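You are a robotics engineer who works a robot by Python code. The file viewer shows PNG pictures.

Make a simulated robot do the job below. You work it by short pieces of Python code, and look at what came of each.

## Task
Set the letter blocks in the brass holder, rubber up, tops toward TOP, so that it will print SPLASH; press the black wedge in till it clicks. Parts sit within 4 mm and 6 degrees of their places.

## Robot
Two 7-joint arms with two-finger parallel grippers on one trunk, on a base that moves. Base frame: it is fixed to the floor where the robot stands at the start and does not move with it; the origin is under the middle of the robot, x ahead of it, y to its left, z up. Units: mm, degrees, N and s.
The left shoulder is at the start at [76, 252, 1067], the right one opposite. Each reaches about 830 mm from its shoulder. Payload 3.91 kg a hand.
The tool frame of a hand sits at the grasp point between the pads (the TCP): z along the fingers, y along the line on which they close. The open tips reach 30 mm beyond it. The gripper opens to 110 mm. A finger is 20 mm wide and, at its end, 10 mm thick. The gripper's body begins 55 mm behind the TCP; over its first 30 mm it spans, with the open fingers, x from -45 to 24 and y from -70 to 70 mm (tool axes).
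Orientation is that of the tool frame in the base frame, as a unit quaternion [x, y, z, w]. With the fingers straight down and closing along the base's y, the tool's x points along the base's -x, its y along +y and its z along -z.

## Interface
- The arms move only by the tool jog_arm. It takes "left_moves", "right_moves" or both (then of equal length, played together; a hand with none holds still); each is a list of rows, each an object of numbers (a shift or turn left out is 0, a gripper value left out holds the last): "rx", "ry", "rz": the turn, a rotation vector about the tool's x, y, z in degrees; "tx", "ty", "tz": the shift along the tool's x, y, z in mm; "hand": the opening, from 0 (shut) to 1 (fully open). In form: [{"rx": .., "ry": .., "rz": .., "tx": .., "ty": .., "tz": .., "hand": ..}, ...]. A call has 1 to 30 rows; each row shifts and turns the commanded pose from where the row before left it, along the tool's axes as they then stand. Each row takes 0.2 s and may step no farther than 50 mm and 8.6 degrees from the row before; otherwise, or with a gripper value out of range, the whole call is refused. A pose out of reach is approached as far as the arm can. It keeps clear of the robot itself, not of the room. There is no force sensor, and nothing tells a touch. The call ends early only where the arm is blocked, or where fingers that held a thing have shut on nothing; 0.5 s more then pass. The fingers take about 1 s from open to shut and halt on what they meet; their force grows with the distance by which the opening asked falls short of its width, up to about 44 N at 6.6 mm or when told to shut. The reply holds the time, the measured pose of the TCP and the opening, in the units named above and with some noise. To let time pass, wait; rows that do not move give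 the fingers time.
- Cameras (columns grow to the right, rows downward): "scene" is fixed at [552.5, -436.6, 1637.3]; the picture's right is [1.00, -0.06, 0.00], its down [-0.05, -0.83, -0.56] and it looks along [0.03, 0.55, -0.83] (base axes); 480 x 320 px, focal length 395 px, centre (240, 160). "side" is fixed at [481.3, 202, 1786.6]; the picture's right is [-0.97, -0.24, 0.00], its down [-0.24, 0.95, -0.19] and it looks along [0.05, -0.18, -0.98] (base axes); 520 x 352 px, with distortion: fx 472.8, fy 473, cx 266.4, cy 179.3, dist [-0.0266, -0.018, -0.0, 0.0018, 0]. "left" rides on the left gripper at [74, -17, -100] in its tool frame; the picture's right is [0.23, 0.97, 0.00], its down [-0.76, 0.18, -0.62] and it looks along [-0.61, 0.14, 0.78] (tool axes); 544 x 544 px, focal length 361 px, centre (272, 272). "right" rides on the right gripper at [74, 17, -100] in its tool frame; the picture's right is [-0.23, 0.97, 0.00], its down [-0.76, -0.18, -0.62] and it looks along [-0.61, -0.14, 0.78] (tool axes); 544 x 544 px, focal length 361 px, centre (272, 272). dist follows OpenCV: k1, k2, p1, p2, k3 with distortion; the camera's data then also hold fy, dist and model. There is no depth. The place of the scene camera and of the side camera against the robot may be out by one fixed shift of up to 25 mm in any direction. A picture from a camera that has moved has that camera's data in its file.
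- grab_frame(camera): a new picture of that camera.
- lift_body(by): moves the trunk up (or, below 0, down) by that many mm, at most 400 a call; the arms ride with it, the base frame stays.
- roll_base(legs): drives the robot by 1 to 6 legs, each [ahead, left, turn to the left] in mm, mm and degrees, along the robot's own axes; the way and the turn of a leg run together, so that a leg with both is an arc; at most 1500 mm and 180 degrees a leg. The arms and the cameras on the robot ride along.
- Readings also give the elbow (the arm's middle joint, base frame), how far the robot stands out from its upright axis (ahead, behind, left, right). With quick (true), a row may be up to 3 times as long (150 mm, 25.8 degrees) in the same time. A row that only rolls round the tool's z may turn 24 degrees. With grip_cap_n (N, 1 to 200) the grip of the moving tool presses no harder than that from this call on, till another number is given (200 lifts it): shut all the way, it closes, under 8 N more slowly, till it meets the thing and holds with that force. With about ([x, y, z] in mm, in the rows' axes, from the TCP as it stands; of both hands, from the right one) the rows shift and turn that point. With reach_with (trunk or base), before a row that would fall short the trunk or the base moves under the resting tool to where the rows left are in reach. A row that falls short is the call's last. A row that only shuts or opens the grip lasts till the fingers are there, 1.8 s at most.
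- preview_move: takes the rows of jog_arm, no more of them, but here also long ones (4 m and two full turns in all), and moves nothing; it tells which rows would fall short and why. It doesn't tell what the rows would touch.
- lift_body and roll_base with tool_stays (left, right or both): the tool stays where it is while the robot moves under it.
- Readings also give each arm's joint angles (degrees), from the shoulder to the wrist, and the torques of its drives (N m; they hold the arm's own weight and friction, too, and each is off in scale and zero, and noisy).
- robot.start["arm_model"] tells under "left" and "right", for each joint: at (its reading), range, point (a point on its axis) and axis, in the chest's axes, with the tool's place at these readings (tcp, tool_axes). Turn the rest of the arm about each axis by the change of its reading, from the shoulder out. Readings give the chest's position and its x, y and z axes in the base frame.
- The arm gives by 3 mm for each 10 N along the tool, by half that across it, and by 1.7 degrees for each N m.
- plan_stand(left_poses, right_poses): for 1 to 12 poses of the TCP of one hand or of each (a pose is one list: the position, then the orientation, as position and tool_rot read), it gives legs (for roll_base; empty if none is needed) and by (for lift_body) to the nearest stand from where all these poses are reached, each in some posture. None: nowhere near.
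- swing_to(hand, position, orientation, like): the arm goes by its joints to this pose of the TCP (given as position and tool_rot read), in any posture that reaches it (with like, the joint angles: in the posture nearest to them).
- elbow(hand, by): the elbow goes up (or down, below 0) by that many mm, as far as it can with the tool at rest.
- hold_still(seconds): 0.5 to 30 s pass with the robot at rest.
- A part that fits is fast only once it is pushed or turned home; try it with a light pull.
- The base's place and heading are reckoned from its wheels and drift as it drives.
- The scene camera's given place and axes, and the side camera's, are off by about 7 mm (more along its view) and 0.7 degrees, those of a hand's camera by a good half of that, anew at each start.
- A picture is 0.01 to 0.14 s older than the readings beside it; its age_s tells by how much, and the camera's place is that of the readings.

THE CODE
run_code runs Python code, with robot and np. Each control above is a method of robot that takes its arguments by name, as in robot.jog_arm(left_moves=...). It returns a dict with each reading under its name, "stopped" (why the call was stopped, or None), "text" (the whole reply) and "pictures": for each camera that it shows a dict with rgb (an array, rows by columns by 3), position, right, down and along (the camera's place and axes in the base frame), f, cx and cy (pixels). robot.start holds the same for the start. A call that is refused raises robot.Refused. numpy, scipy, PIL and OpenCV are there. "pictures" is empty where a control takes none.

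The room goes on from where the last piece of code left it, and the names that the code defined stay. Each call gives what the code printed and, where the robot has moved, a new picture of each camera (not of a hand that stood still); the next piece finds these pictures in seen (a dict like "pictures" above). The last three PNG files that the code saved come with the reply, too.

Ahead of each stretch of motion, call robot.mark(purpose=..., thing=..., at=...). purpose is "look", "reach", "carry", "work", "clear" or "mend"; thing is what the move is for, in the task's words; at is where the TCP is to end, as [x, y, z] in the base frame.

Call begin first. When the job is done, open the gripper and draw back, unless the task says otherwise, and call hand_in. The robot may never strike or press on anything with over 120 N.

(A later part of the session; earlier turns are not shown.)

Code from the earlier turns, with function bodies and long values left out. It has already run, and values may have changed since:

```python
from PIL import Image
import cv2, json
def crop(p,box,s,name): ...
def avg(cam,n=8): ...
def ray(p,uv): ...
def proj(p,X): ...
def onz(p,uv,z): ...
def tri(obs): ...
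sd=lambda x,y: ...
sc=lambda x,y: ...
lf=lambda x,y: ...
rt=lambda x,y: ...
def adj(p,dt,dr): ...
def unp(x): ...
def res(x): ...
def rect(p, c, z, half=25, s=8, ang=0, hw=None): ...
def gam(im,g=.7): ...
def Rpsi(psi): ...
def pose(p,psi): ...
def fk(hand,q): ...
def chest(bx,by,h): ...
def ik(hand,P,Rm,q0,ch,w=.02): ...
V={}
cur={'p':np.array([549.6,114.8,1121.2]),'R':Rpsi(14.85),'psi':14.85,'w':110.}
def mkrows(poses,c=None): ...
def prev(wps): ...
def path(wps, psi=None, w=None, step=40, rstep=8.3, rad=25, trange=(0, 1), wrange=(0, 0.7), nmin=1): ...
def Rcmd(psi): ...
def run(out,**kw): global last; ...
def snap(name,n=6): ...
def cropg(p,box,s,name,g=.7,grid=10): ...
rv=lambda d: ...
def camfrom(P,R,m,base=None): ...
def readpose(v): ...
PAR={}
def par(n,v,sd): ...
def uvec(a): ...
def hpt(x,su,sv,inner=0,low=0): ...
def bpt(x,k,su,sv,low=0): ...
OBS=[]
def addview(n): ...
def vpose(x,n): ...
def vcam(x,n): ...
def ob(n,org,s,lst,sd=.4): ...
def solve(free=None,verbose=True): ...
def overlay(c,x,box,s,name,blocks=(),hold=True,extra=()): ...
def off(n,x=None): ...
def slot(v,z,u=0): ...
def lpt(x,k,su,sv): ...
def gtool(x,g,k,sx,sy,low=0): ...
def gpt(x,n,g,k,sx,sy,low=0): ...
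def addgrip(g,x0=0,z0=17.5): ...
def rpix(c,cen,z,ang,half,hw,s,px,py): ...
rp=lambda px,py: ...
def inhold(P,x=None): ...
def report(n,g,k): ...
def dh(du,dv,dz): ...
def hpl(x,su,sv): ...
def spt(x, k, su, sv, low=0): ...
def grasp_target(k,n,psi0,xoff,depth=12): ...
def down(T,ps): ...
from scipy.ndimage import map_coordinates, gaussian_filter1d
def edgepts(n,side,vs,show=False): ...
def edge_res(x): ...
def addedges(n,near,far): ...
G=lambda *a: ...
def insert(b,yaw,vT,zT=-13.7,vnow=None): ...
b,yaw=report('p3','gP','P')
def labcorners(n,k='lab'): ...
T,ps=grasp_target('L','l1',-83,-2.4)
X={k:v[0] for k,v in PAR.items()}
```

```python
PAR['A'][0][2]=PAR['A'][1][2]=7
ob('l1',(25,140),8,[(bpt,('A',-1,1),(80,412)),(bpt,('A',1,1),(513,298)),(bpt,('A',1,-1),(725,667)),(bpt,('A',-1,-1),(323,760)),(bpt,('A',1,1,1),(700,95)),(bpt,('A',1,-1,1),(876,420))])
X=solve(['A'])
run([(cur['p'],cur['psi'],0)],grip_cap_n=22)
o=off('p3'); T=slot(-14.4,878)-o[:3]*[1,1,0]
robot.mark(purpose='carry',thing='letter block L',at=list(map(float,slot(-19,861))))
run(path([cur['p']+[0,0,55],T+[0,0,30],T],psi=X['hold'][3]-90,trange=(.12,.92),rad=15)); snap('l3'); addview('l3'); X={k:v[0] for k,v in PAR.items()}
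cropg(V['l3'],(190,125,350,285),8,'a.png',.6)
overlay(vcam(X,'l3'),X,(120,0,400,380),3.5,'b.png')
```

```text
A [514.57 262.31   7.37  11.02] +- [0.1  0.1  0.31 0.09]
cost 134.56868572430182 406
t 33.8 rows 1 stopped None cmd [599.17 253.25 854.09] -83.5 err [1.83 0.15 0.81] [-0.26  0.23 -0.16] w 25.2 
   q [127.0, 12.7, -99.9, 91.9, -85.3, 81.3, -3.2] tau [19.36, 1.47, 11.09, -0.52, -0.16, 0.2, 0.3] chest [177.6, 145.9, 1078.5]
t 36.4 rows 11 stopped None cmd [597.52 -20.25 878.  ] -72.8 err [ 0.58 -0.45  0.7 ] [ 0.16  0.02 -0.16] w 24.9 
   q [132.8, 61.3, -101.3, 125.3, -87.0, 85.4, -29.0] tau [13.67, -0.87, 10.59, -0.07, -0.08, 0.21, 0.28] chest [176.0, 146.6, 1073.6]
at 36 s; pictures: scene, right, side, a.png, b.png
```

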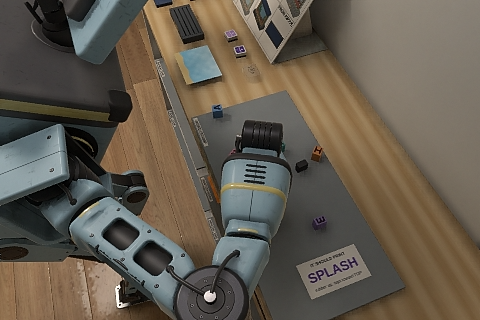

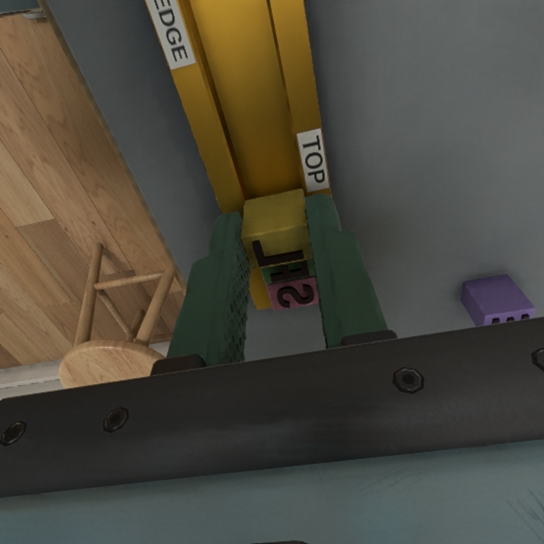

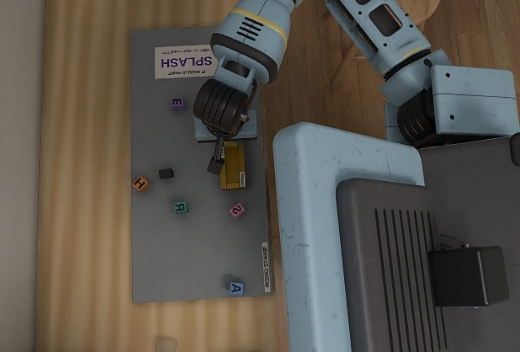

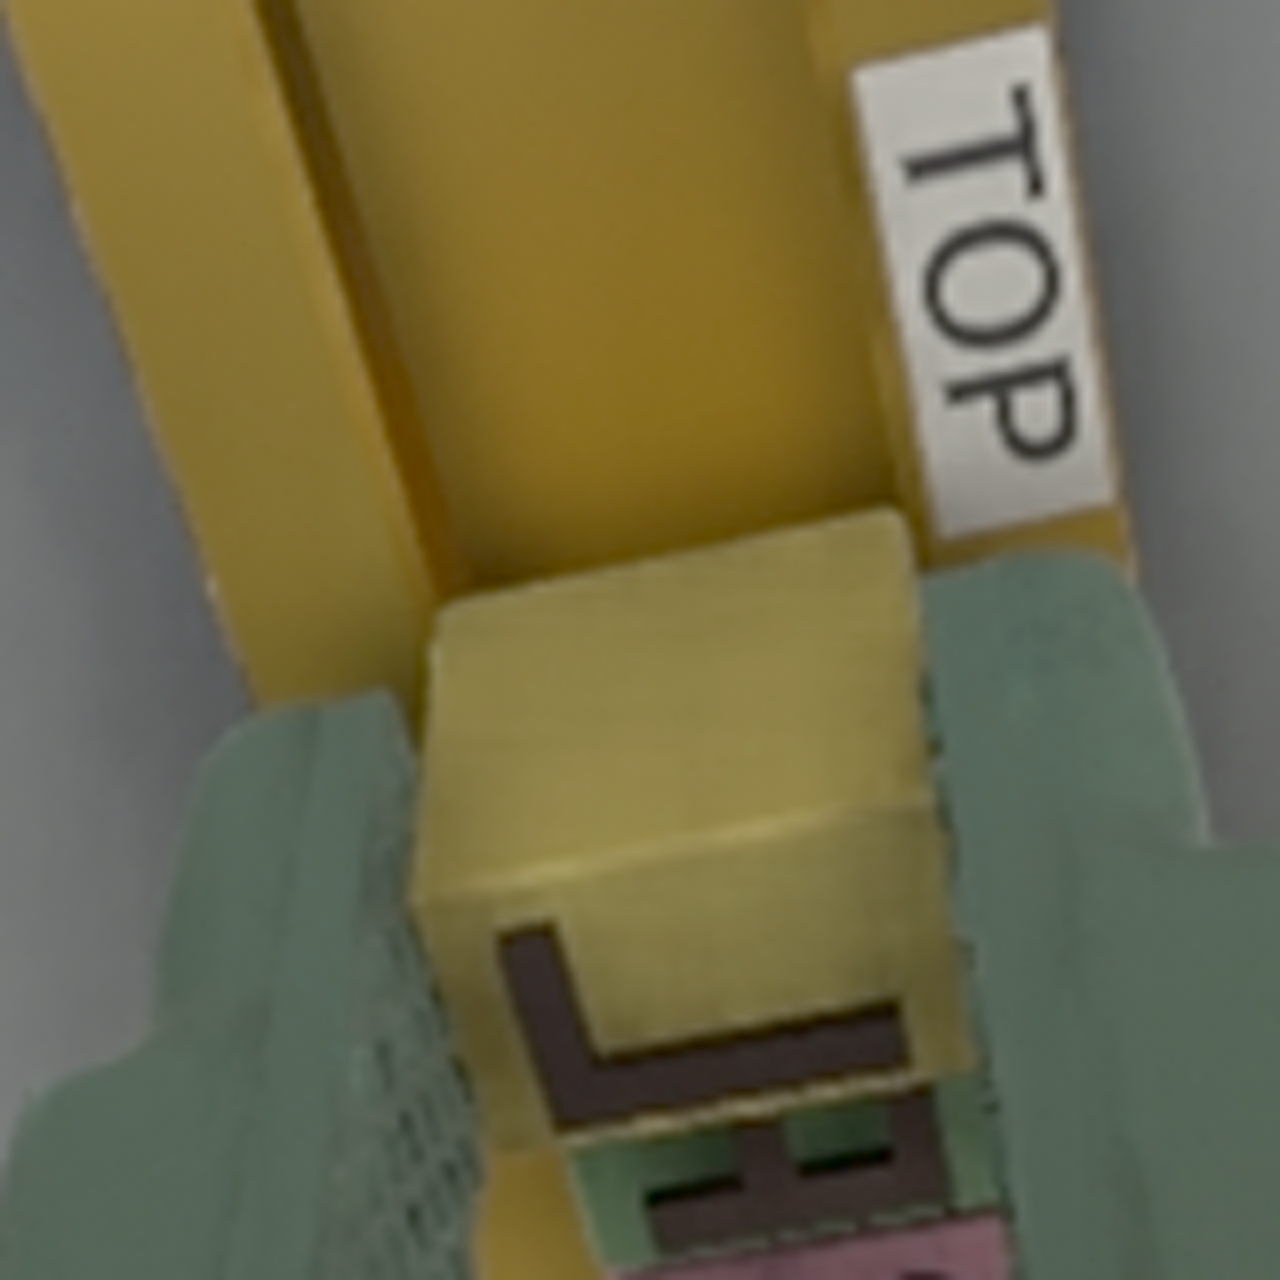

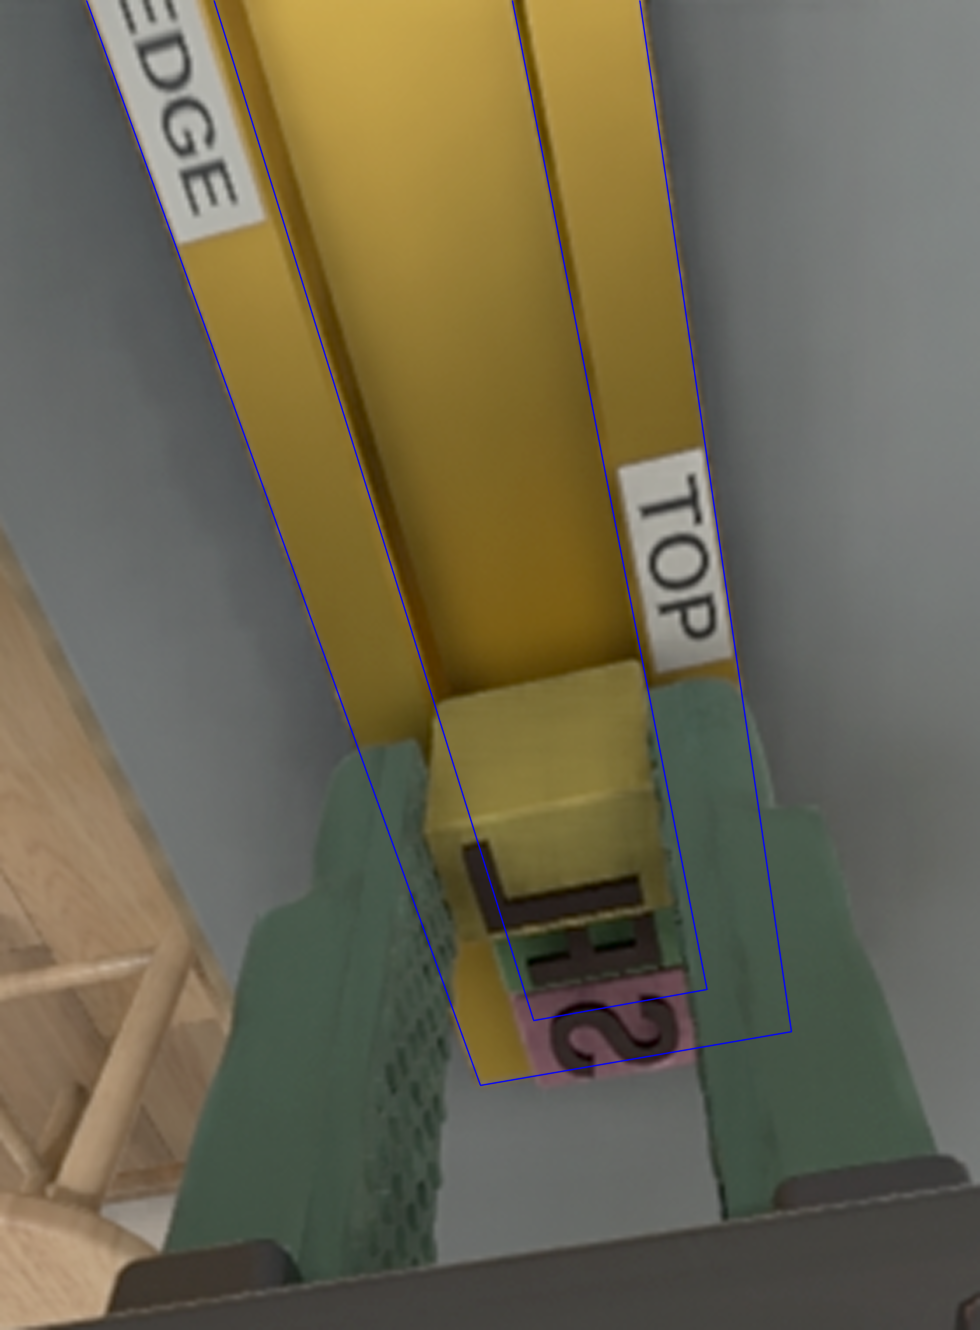

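```python
def addgrip(g,x0=0,z0=17.7): par(g,[x0,-.05,z0,0.3,0],np.array([2,.15,.8,.4,.2]))
addgrip('gL',-2.6); G=lambda *a:(gpt,('l3','gL','L')+a)
ob('l3',(190,125),8,[(*G(1,-1),(411,903)),(*G(1,1),(934,792)),(*G(1,-1,1),(438,606)),(*G(1,1,1),(901,502)),(*G(-1,-1),(490,1162))])
ob('l3',(0,0),1,labcorners('l3')); ob('l3',(120,0),3.5,[(lpt,('lab2',-1,-1),(182,244)),(lpt,('lab2',1,-1),(266,219))])
addedges('l3',range(-10,42,6),range(19,60,6))
X=solve(['l3','gL','lab2']); b,yaw=report('l3','gL','L')
assert abs(b[0])<1.5 and -19.5<b[1]<-14 and 1.5<b[2]<6
run(insert(b,yaw,-21.6,zT=-14.0)); snap('l4'); addview('l4'); X={k:v[0] for k,v in PAR.items()}
cropg(V['l4'],(190,120,360,340),6,'a.png',.6)
```

```text
-1 9
1 6
l3 [-0.02  0.4  -0.07  0.01  0.    0.09] +- [0.12 0.14 0.23 0.1  0.1  0.08]
gL [-2.92 -0.11 17.77  0.74 -0.05] +- [0.31 0.1  0.49 0.31 0.17]
lab2 [ 60.3   15.18 -19.75   4.7    0.2 ] +- [0.16 0.16 0.12 0.1  0.27]
cost 147.23426496842418 455
bottom [  0.45 -17.11   4.06] top [  0.4  -17.55  32.97] yaw -0.1 off [ 1.04 -0.17  0.61  0.14 -0.02 -0.1 ] grip [-2.92 -0.11 17.77  0.74 -0.05]
t 38.0 rows 6 stopped None cmd [598.42 -24.67 859.94] -72.7 err [0.28 0.67 1.66] [ 0.25 -0.04 -0.26] w 24.9 
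   q [131.2, 61.8, -103.3, 125.2, -89.6, 83.0, -29.4] tau [12.81, -0.12, 9.7, -0.22, 0.08, 0.48, 0.18] chest [176.3, 147.1, 1074.4]
at 38 s; pictures: scene, right, side, a.png
```

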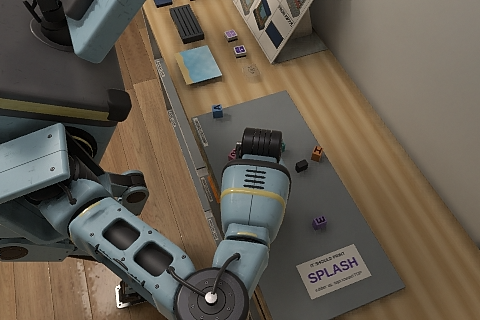

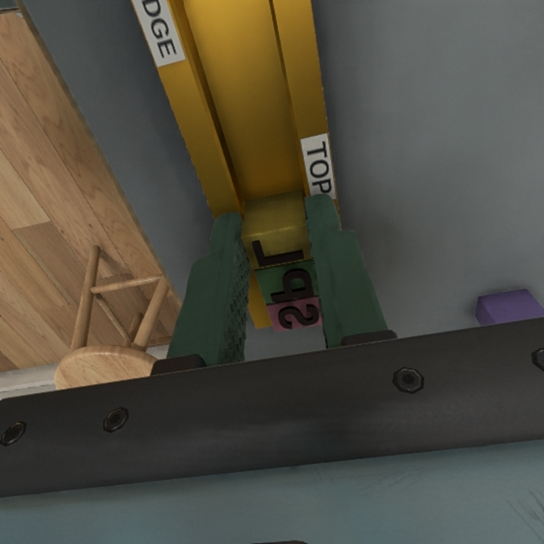

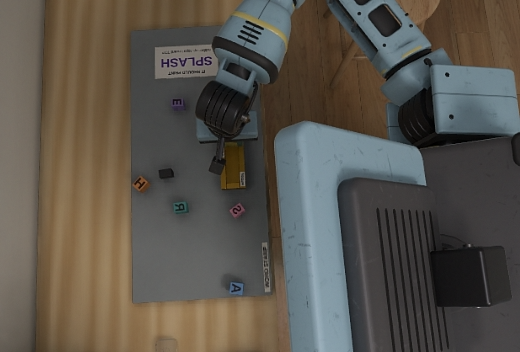

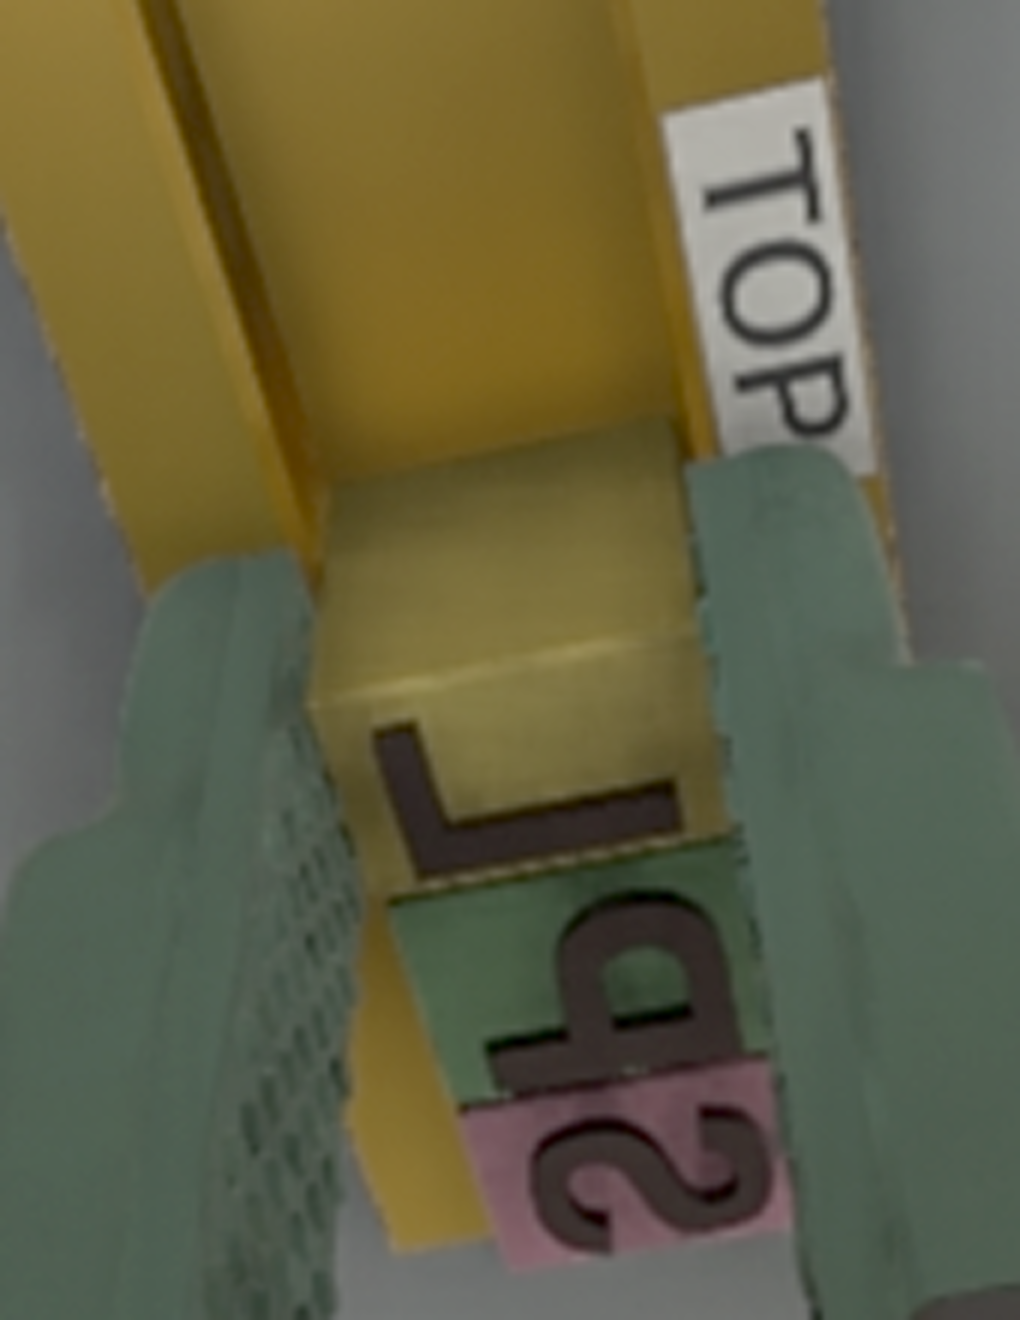

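```python
robot.mark(purpose='clear',thing='letter block L',at=list(map(float,cur['p']+[0,0,40])))
run([(cur['p'],cur['psi'],42)]); snap('l5'); addview('l5'); X={k:v[0] for k,v in PAR.items()}
cropg(V['l5'],(190,120,360,340),6,'b.png',.6)
T,ps=grasp_target('A','l1',-83,0.2); T[2]=880
robot.mark(purpose='reach',thing='letter block A',at=[float(T[0]),float(T[1]),856])
run(path([cur['p']+[0,0,45],T+[0,0,22],T],psi=ps,trange=(.15,.95),rad=18)); snap('a1'); addview('a1'); X={k:v[0] for k,v in PAR.items()}
overlay(vcam(X,'a1'),X,(190,125,350,285),8,'a.png',['A'],False)
```

```text
t 38.5 rows 1 stopped None cmd [598.42 -24.67 859.94] -72.7 err [0.18 0.37 1.16] [ 0.25 -0.04 -0.26] w 42.0 
   q [131.1, 61.8, -103.3, 125.3, -89.6, 83.0, -29.4] tau [14.41, -0.44, 10.57, 0.02, -0.01, 0.32, 0.27] chest [176.5, 146.9, 1074.4]
t 41.2 rows 11 stopped None cmd [513.59 263.3  880.  ] -82.5 err [ 0.41 -0.    1.5 ] [ 0.08  0.09 -0.11] w 42.0 
   q [130.8, 9.7, -98.5, 104.5, -83.1, 81.0, 11.0] tau [18.33, 2.11, 11.29, -0.22, -0.08, 0.13, 0.23] chest [176.2, 146.8, 1079.8]
at 41 s; pictures: scene, right, side, b.png, a.png
```

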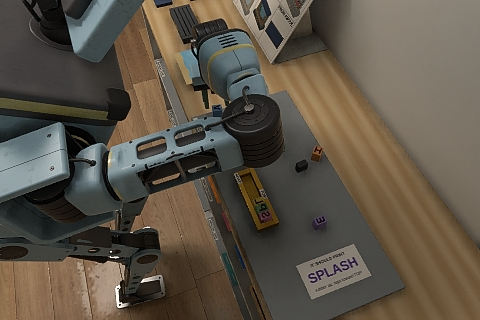

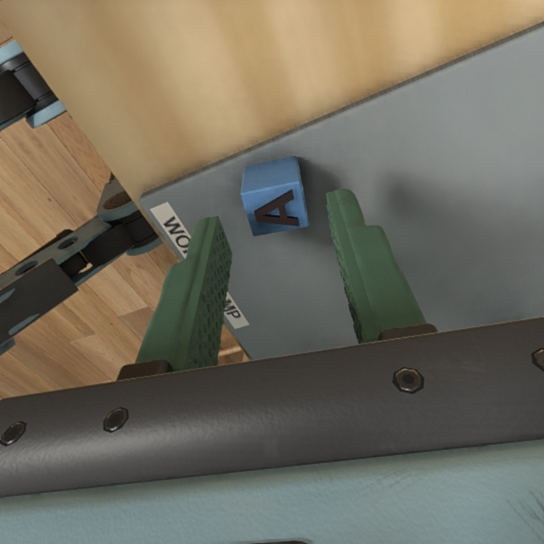

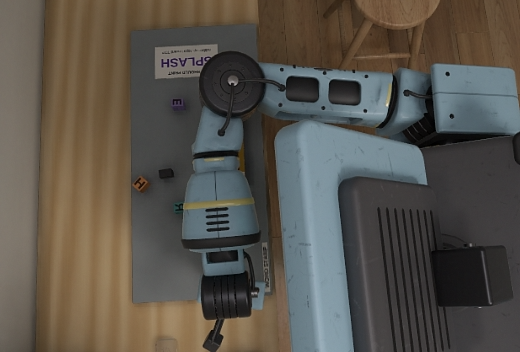

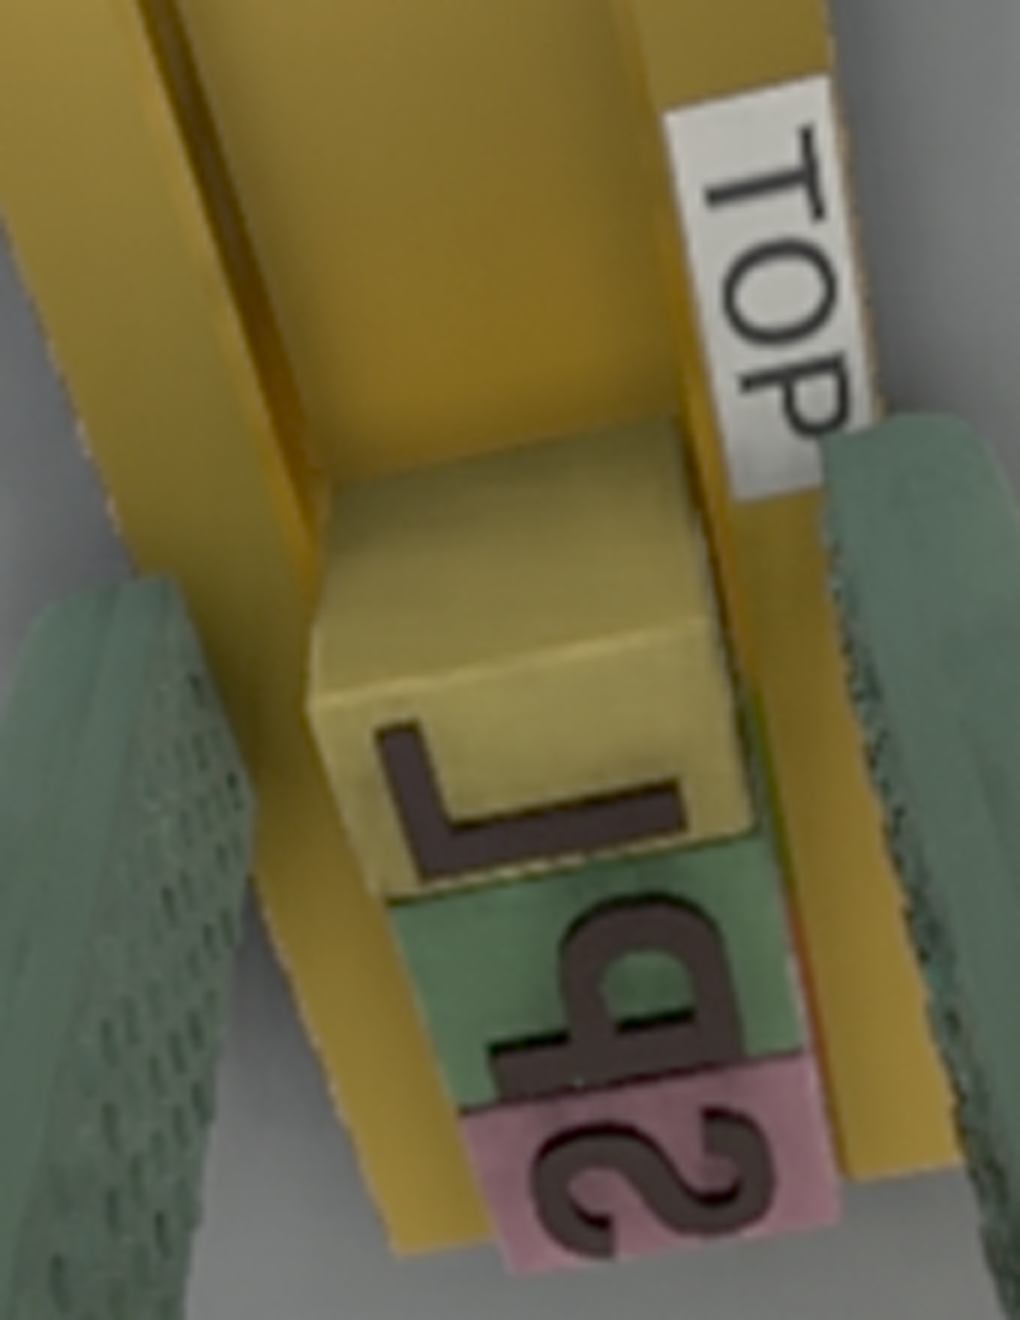

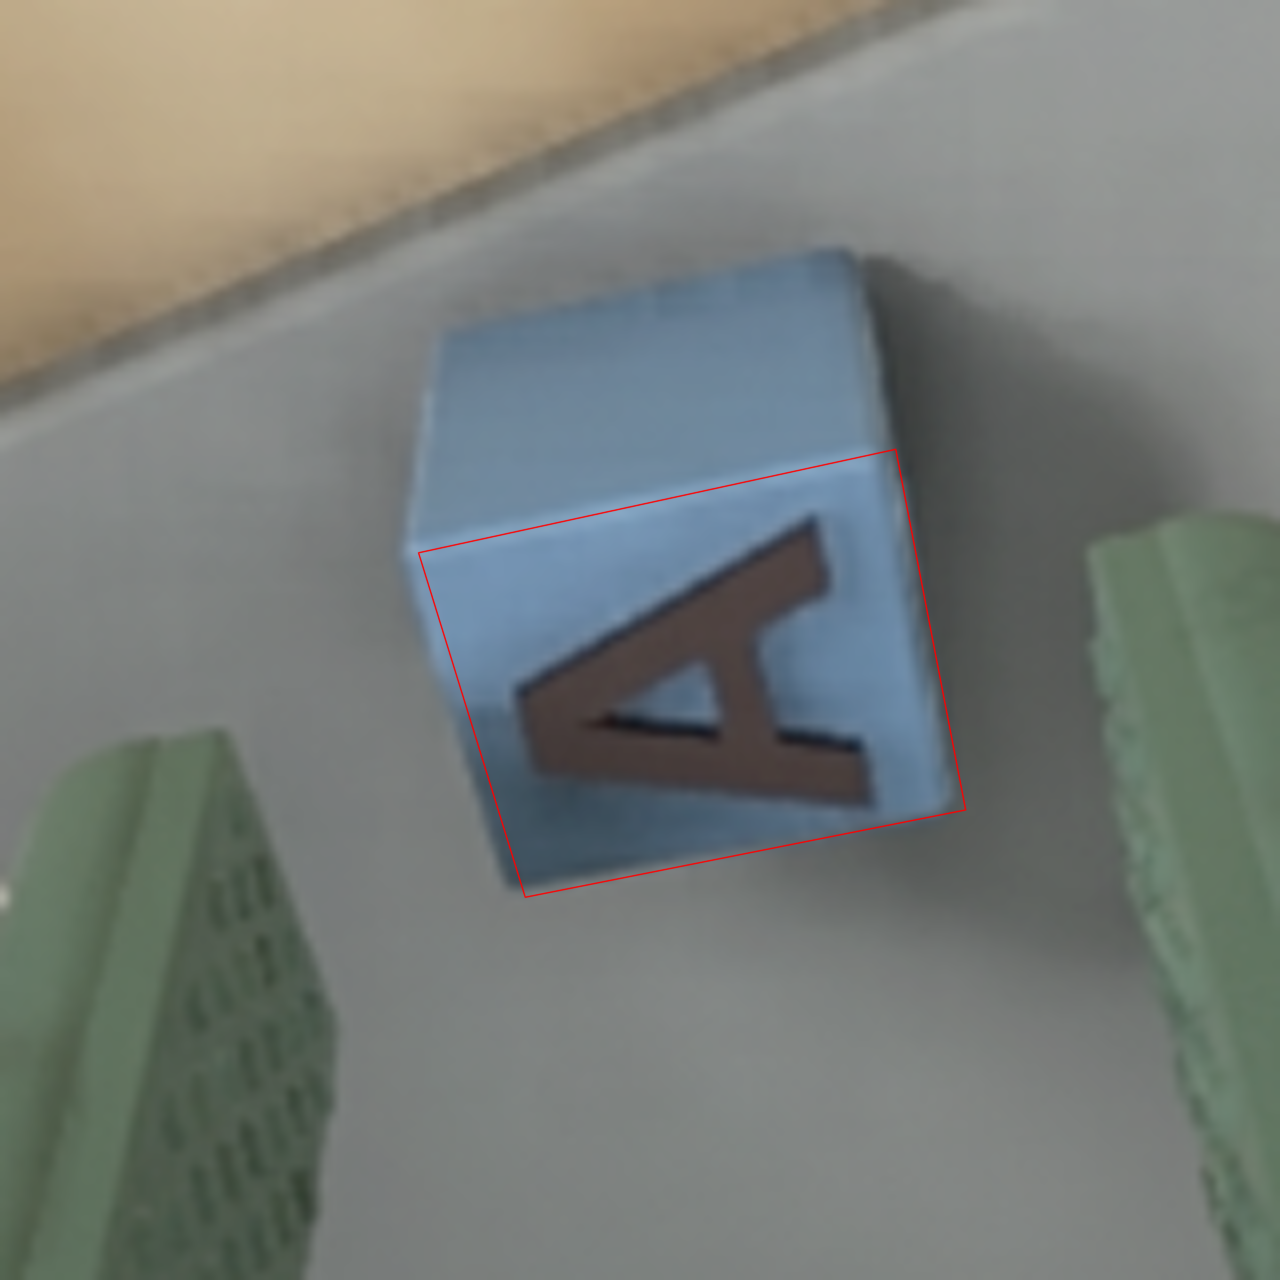

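```python
par('iL',[0,-21.3,0,8.1],np.array([1,2,1,.15])); par('iP2',[0,-39,0,9.5],np.array([1,2,1,.1])); par('iS2',[0,-57.7,0,8.7],np.array([1,2,1,.1]))
addedges('l5',range(-28,42,6),range(19,50,6))
ob('l5',(190,120),6,[(spt,('iL',-1,1),(306,706)),(spt,('iL',1,1),(712,619)),(spt,('iL',1,-1),(754,830)),(spt,('iL',-1,-1),(379,903)),(spt,('iL',-1,1,1),(332,484)),(spt,('iL',1,1,1),(677,413)),
(spt,('iP2',-1,-1),(456,1112)),(spt,('iP2',1,-1),(802,1049)),(spt,('iS2',-1,-1),(509,1277)),(spt,('iS2',1,-1),(840,1221)),(hpt,(-1,-1),(395,1259)),
(lpt,('lab',-1,1),(663,111)),(lpt,('lab',1,1),(827,73)),(lpt,('lab',-1,-1),(736,505))])
ob('a1',(190,125),8,[(bpt,('A',-1,1),(402,553)),(bpt,('A',1,1),(887,449)),(bpt,('A',1,-1),(952,807)),(bpt,('A',-1,-1),(506,893)),(bpt,('A',-1,1,1),(440,332)),(bpt,('A',1,1,1),(853,241))])
X=solve(['l5','iL','iP2','iS2','a1','A'])
T,ps=grasp_target('A','a1',-83,0.2); print(T,ps)
run(down(T,ps)); snap('a2'); addview('a2'); X={k:v[0] for k,v in PAR.items()}
overlay(vcam(X,'a2'),X,(190,125,350,285),5,'a.png',['A'],False)
```

```text
-1 11
1 5
l5 [-0.14  0.53  0.32 -0.06 -0.01  0.01] +- [0.09 0.12 0.19 0.09 0.09 0.08]
iL [ -0.41 -20.96   0.26   8.11] +- [0.1  0.13 0.31 0.08]
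iP2 [ -0.04 -39.24   0.38   9.5 ] +- [0.2  0.23 0.6  0.1 ]
iS2 [  0.03 -57.88   0.24   8.7 ] +- [0.2  0.27 0.65 0.1 ]
a1 [ 0.7  -0.27 -0.17 -0.04 -0.    0.03] +- [0.15 0.23 0.4  0.1  0.1  0.1 ]
A [514.57 262.33   7.18  10.98] +- [0.09 0.1  0.22 0.07]
cost 197.70076628034852 523
[513.31 262.74 854.83] -82.70435555615983
t 42.1 rows 3 stopped None cmd [513.31 262.74 854.83] -82.7 err [ 1.39 -0.44  0.67] [0.08 0.09 0.08] w 42.0 
   q [128.5, 9.4, -100.5, 104.4, -85.9, 79.2, 11.4] tau [17.63, 1.08, 11.26, -0.41, -0.2, 0.1, 0.27] chest [176.3, 146.8, 1079.8]
at 42 s; pictures: scene, right, side, a.png
```

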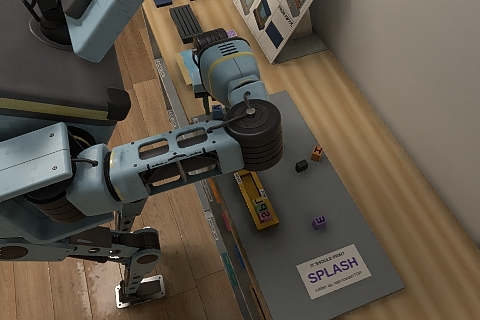

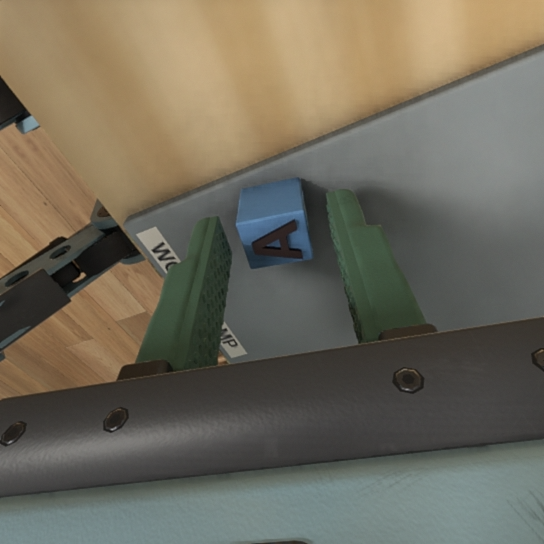

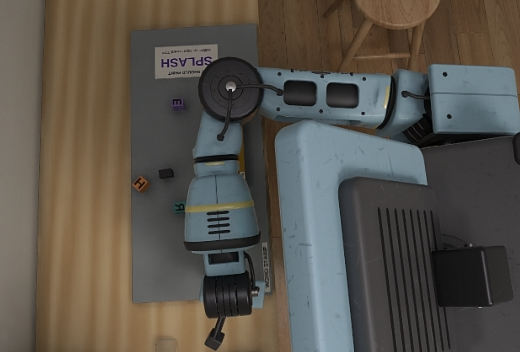

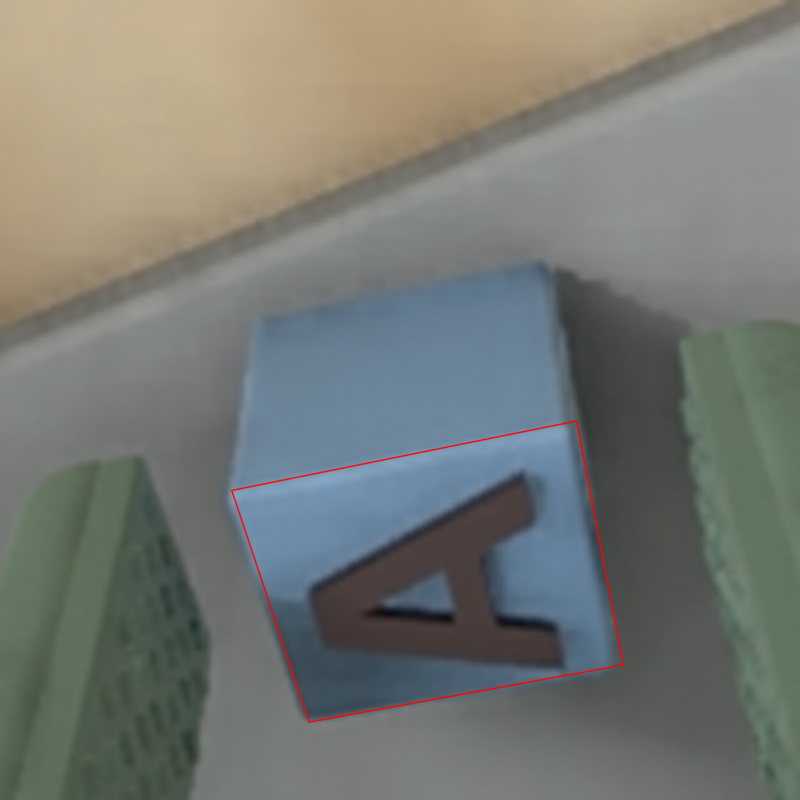

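```python
run([(cur['p'],cur['psi'],0)],grip_cap_n=22)
T=slot(2.5,878)-[.5,0,0]
pp=path([cur['p']+[0,0,55],T+[0,0,30],T],psi=X['hold'][3]-270,trange=(.07,.93),rad=15)
tx=robot.preview_move(right_moves=mkrows([(p,Rcmd(ps),w) for p,ps,w in pp]))['text']; print(tx); assert 'every row' in tx
robot.mark(purpose='carry',thing='letter block A',at=list(map(float,slot(-2,861))))
run(pp); snap('a3'); addview('a3'); X={k:v[0] for k,v in PAR.items()}
cropg(V['a3'],(190,125,350,285),8,'a.png',.6)
overlay(vcam(X,'a3'),X,(120,0,400,380),3.5,'b.png')
```

```text
t 43.4 rows 1 stopped None cmd [513.31 262.74 854.83] -82.7 err [ 1.29 -0.54  0.57] [0.08 0.09 0.08] w 25.2 
   q [128.5, 9.4, -100.5, 104.4, -86.0, 79.2, 11.4] tau [17.9, 1.22, 10.82, -0.77, -0.13, 0.22, 0.21] chest [176.2, 146.8, 1079.8]
every row is in reach
t 48.5 rows 23 stopped None cmd [592.5   -4.16 878.  ] -252.8 err [-0.6   0.36 -0.5 ] [ 0.16  0.02 -0.25] w 24.9 
   q [141.9, 56.8, -113.0, 125.5, -84.8, 78.7, 153.7] tau [13.67, -1.19, 10.51, -0.48, -0.23, 0.15, 0.27] chest [175.1, 146.8, 1076.9]
at 48 s; pictures: scene, right, side, a.png, b.png
```

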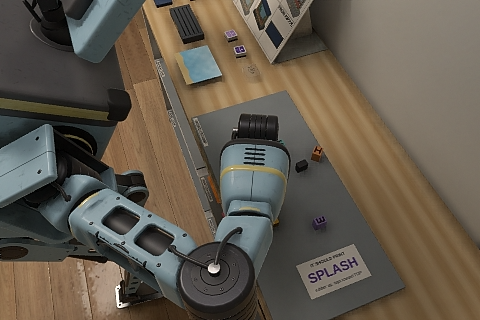

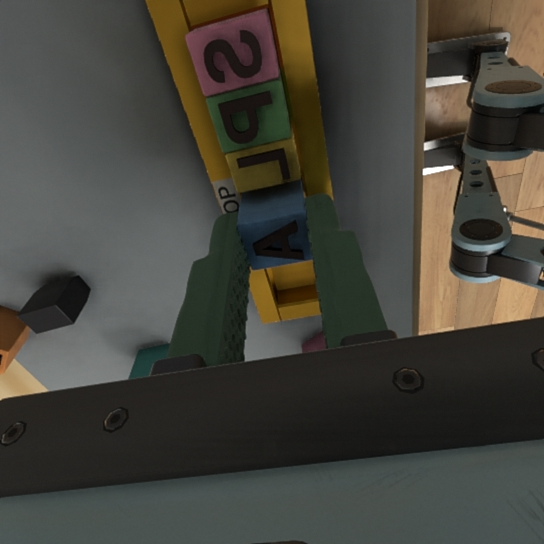

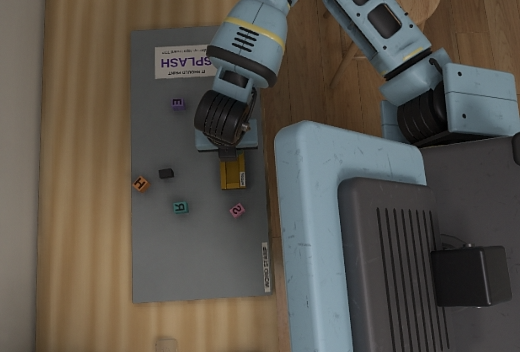

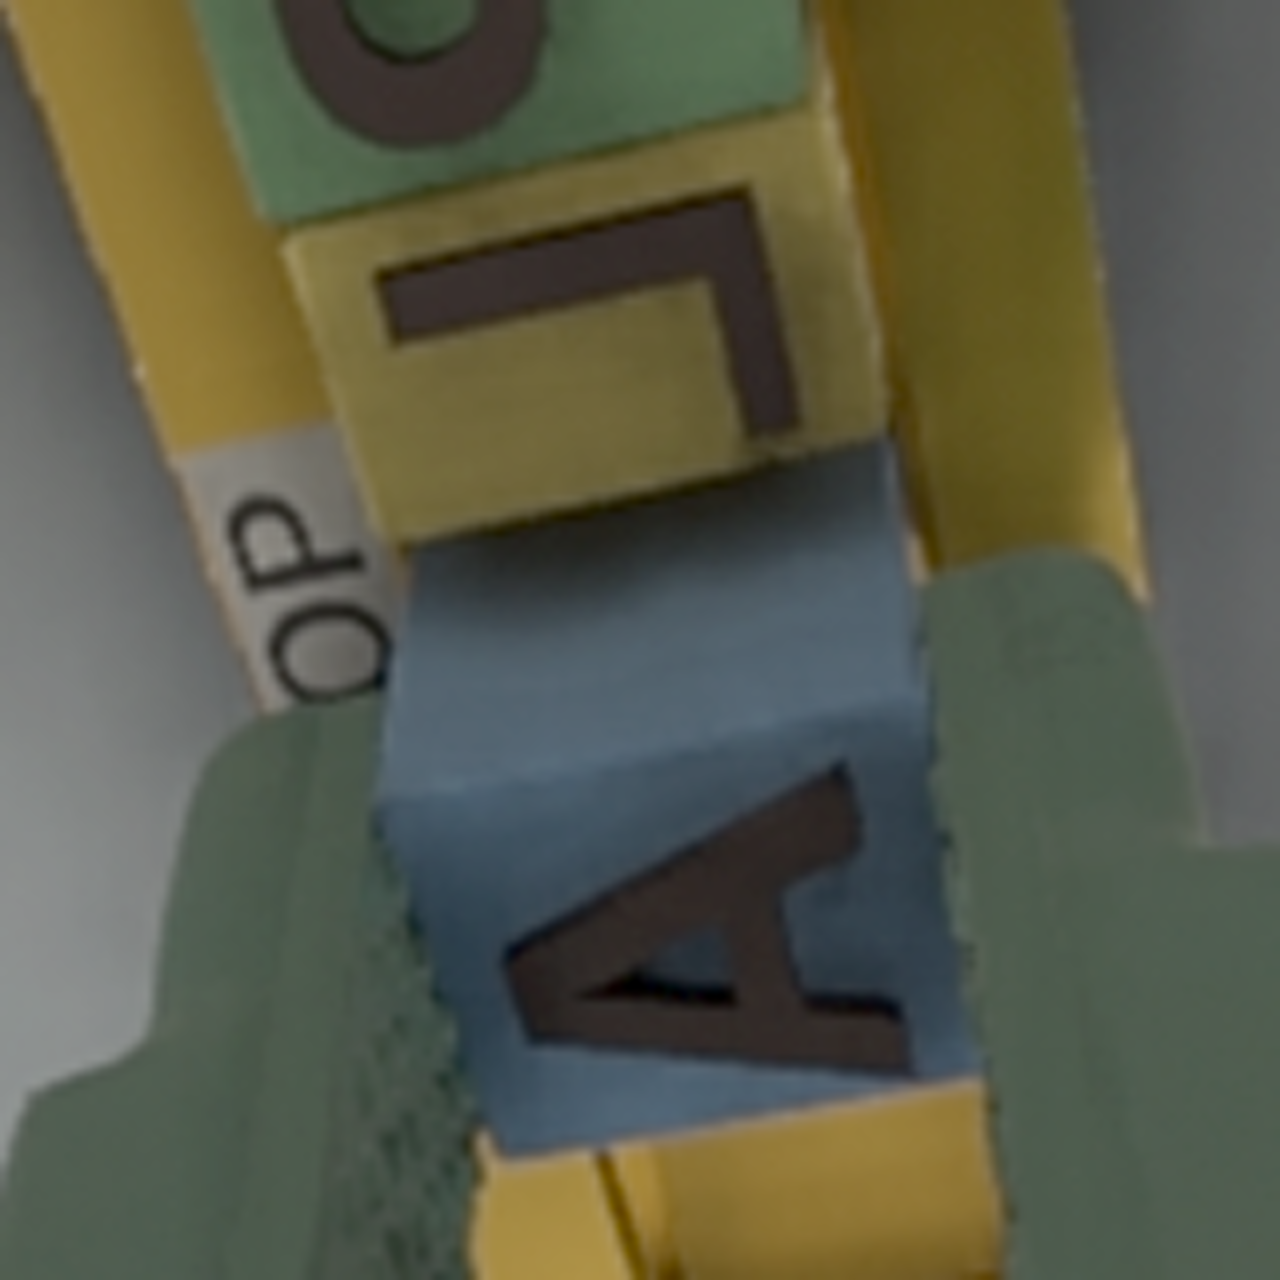

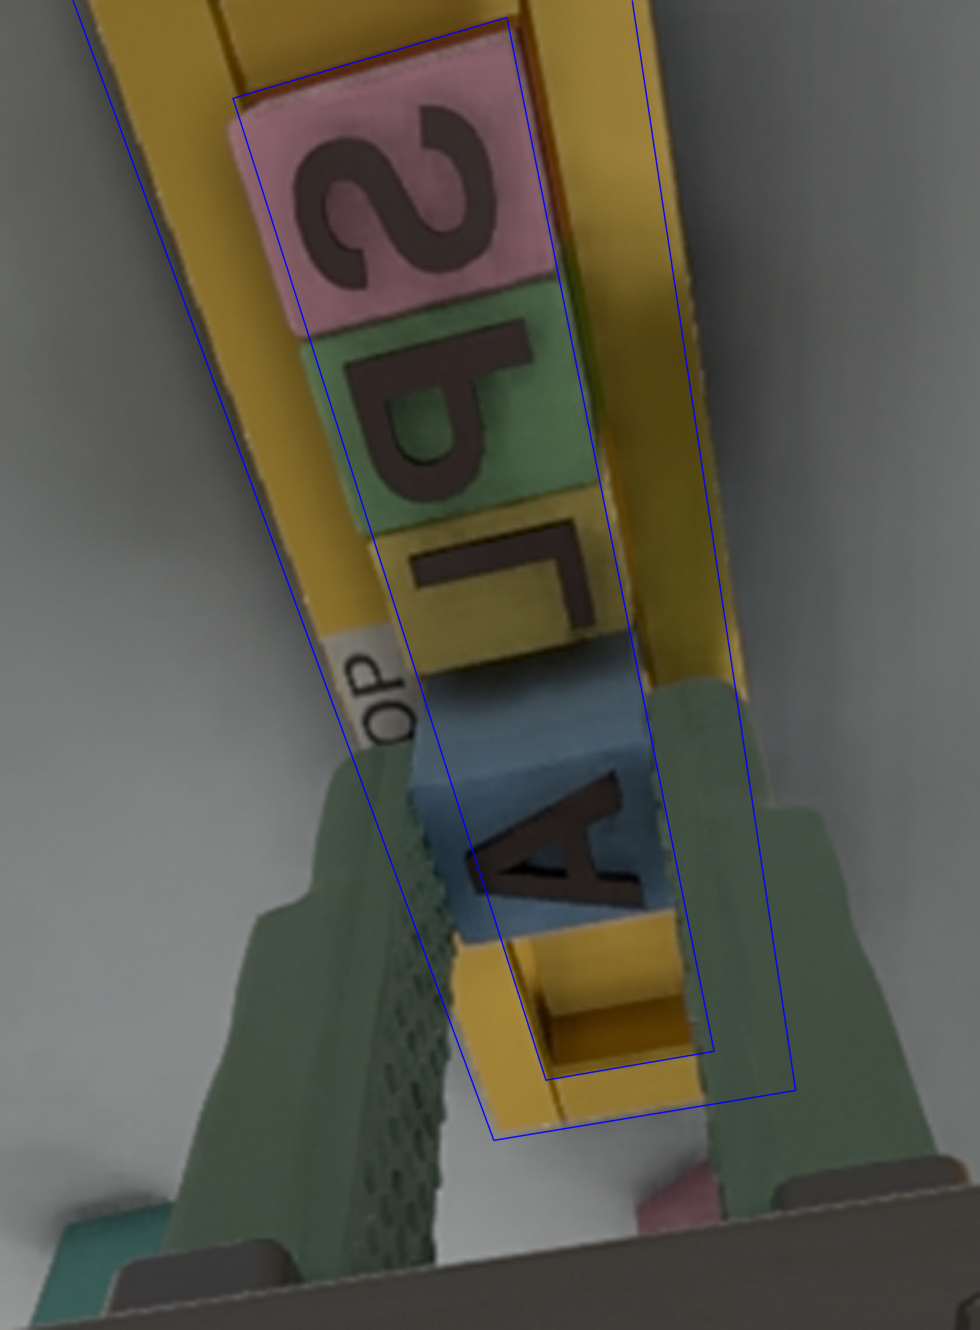

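```python
def loose(n): PAR[n][2][:]=[1.5,1.5,.7,.12,.12,.4]
loose('a3'); addgrip('gA',0); G=lambda *a:(gpt,('a3','gA','A')+a)
ob('a3',(190,125),8,[(*G(1,-1),(371,808)),(*G(1,1),(925,692)),(*G(-1,-1),(499,1165)),(*G(-1,1),(995,1074)),
(spt,('iL',1,-1),(279,235)),(spt,('iL',-1,-1),(824,100)),(spt,('iL',-1,1),(888,438)),(spt,('iL',1,1),(386,552)),(lpt,('lab',1,-1),(178,457))])
ob('a3',(120,0),3.5,[(hpt,(1,1),(499,1135)),(hpt,(1,1,1),(550,1073)),(hpt,(1,-1,1),(249,98)),(hpt,(-1,-1,1),(522,16)),(hpt,(1,1,1,1),(550,1018)),
(spt,('iS2',1,-1),(226,121)),(spt,('iS2',-1,-1),(512,27)),(spt,('iS2',1,1),(296,340)),(spt,('iS2',-1,1),(557,269))])
addedges('a3',range(-66,-2,6),list(range(-66,-17,6))+[62,68,74])
X=solve(['a3','gA']); b,yaw=report('a3','gA','A')
print(edge_res(X)[-24:]*.2); c=vcam(X,'a3'); print([np.round(proj(c,f(X,*a))[0]-uv,1).tolist() for n,f,a,uv,s in OBS if n=='a3'])
```

```text
-1 10
1 12
a3 [ 1.27 -0.7   0.16  0.75  0.03  0.2 ] +- [0.1  0.11 0.16 0.12 0.1  0.05]
gA [-0.73 -0.1  18.13  0.65  0.01] +- [0.31 0.09 0.47 0.4  0.19]
cost 248.60152107474227 564
bottom [0.05 3.08 2.61] top [-0.05  3.   31.52] yaw 0.01 off [ 0.44 -0.53 -0.49  0.83  0.06  0.01] grip [-0.73 -0.1  18.13  0.65  0.01]
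[ 0.05  0.06  0.14  0.13  0.1   0.05  0.    0.06  0.09  0.15  0.05  0.04
 -0.12 -0.02 -0.05 -0.08 -0.07 -0.01 -0.06 -0.04 -0.   -0.01 -0.05 -0.04]
[[0.2, -0.5], [-0.3, -0.1], [-0.1, 0.4], [0.4, 0.2], [-0.6, -0.7], [-0.2, -0.1], [0.1, -0.7], [-1.1, -0.9], [-0.8, -0.4], [0.2, 0.1], [0.6, 0.9], [-0.5, 0.4], [0.2, 1.0], [0.3, 0.3], [0.1, 0.6], [0.3, 3.4], [-0.0, -1.2], [0.5, -0.9]]
at 48 s; pictures: none, as the robot has not moved
```

```python
OBS[:]=[o for o in OBS if not(o[0]=='a3' and o[1] is spt and o[2] in [('iS2',-1,-1)])]
PAR['a3'][0][3:]=0
import time; t0=time.time()
X=solve(verbose=False); print(time.time()-t0,X['m'],X['hold'],X['blk'],X['iS2'],X['iL'],X['lab']); b,yaw=report('a3','gA','A')
for n in V:
    if n in PAR: print(n,X[n],off(n))
c=vcam(X,'a3'); print([np.round(proj(c,f(X,*a))[0]-uv,1).tolist() for n,f,a,uv,s in OBS if n=='a3'])
cropg(V['a3'],(0,260,110,390),8,'b.png',.45)
Image.fromarray(gam(rect(c,X['hold'],843.1,22,8,X['hold'][3],80),.6)).save('a.png')
```

```text
cost 242.86383222747455 796
11.189253807067871 [ 0.61 -1.71  3.54 -0.11  0.09  0.02] [593.84  -6.75 827.86  17.19  78.56  25.14  66.99  13.55  19.25  13.5 ] [837.59  12.75  28.93] [  0.15 -57.51   0.     8.84] [ -0.42 -20.47   0.33   8.13] [-0.08 13.03 19.94  4.82  0.37]
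bottom [0.05 3.17 2.98] top [ 0.04  3.26 31.92] yaw -0.01 off [ 0.52 -0.1  -0.32  0.35  0.09 -0.06] grip [-0.53 -0.08 17.91  0.54  0.01]
v1 [ 0.14 -0.59 -0.13 -0.09 -0.05 -0.08] [ 0.34 -0.24 -0.43 -0.06 -0.05 -0.11]
v2 [ 0.21  0.02 -0.06  0.08  0.04 -0.04] [ 1.34 -0.9  -0.28  0.13 -0.02 -0.41]
v3 [-0.47 -0.18 -0.16  0.14  0.06 -0.05] [ 2.01 -1.23 -0.17  0.22  0.17 -0.06]
v4 [ 0.  0.  0. -0.  0. -0.] [ 1.67 -0.94 -0.07 -0.17 -0.2  -0.13]
v5 [-0.37  0.32 -0.75 -0.01 -0.01 -0.01] [ 1.57 -0.5  -0.94 -0.12 -0.27 -0.2 ]
v6 [-0.35 -0.1   0.01  0.04  0.03  0.01] [ 0.34 -0.96 -0.38 -0.08 -0.18 -0.02]
h1 [ 0.07 -0.51 -0.37 -0.07 -0.    0.04] [ 0.41 -0.4   0.39  0.14 -0.02  0.17]
h2 [ 1.08 -0.82  0.37 -0.03 -0.   -0.02] [ 0.1  -0.29  0.11  0.11  0.02 -0.09]
h4 [ 0.11  0.26 -0.14  0.    0.01  0.  ] [ 0.57 -0.17  0.26  0.14  0.13 -0.22]
p1 [0.03 0.16 0.06 0.01 0.02 0.01] [ 0.03 -0.75  0.9  -0.03  0.   -0.24]
p2 [-0.03 -0.16  1.42 -0.03 -0.01 -0.01] [-0.68 -0.26  0.67 -0.04 -0.02 -0.16]
p3 [-0.69  0.38  0.11  0.01  0.02  0.02] [ 0.49 -0.11 -0.1  -0.03  0.08 -0.06]
p4 [ 0.  0. -0.  0. -0. -0.] [ 0.71  0.27  1.09  0.    0.02 -0.24]
p5 [-0.25  0.46  0.09 -0.   -0.03  0.01] [ 0.45  0.51  1.04 -0.01 -0.01 -0.24]
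l1 [ 0.22 -0.06  0.04 -0.   -0.04 -0.  ] [ 0.8  -1.05  1.43 -0.31  0.06 -0.14]
l2 [-0.  0. -0. -0.  0.  0.] [ 0.96 -0.95  0.5  -0.26  0.16 -0.09]
l3 [-0.01  0.34 -0.15  0.01  0.    0.06] [ 1.05 -0.23  0.53  0.14 -0.02 -0.12]
l4 [ 0. -0. -0. -0. -0.  0.] [ 0.71  0.75  1.14  0.18 -0.04 -0.29]
l5 [-0.14  0.49  0.21 -0.05 -0.01 -0.01] [ 0.05  0.34  0.49  0.22 -0.06 -0.33]
a1 [ 0.53 -0.14 -0.28 -0.02  0.    0.02] [ 1.1  -0.47  0.48  0.02  0.11 -0.13]
a2 [ 0.  0.  0. -0.  0. -0.] [ 1.29 -0.56  0.73  0.07  0.12  0.1 ]
a3 [ 1.35 -0.27  0.34  0.27  0.07  0.13] [ 0.52 -0.1  -0.32  0.35  0.09 -0.06]
[[0.2, -0.4], [-0.4, 0.0], [-0.2, 0.3], [0.4, 0.0], [-0.2, -0.2], [-0.1, 0.2], [0.2, -0.4], [-0.7, -0.4], [-0.6, -0.2], [0.1, 0.0], [0.5, 0.7], [-0.5, -0.0], [0.1, 0.6], [0.2, 0.3], [0.1, 0.4], [-0.0, -0.6], [0.2, 0.1]]
at 48 s; pictures: b.png, a.png
```

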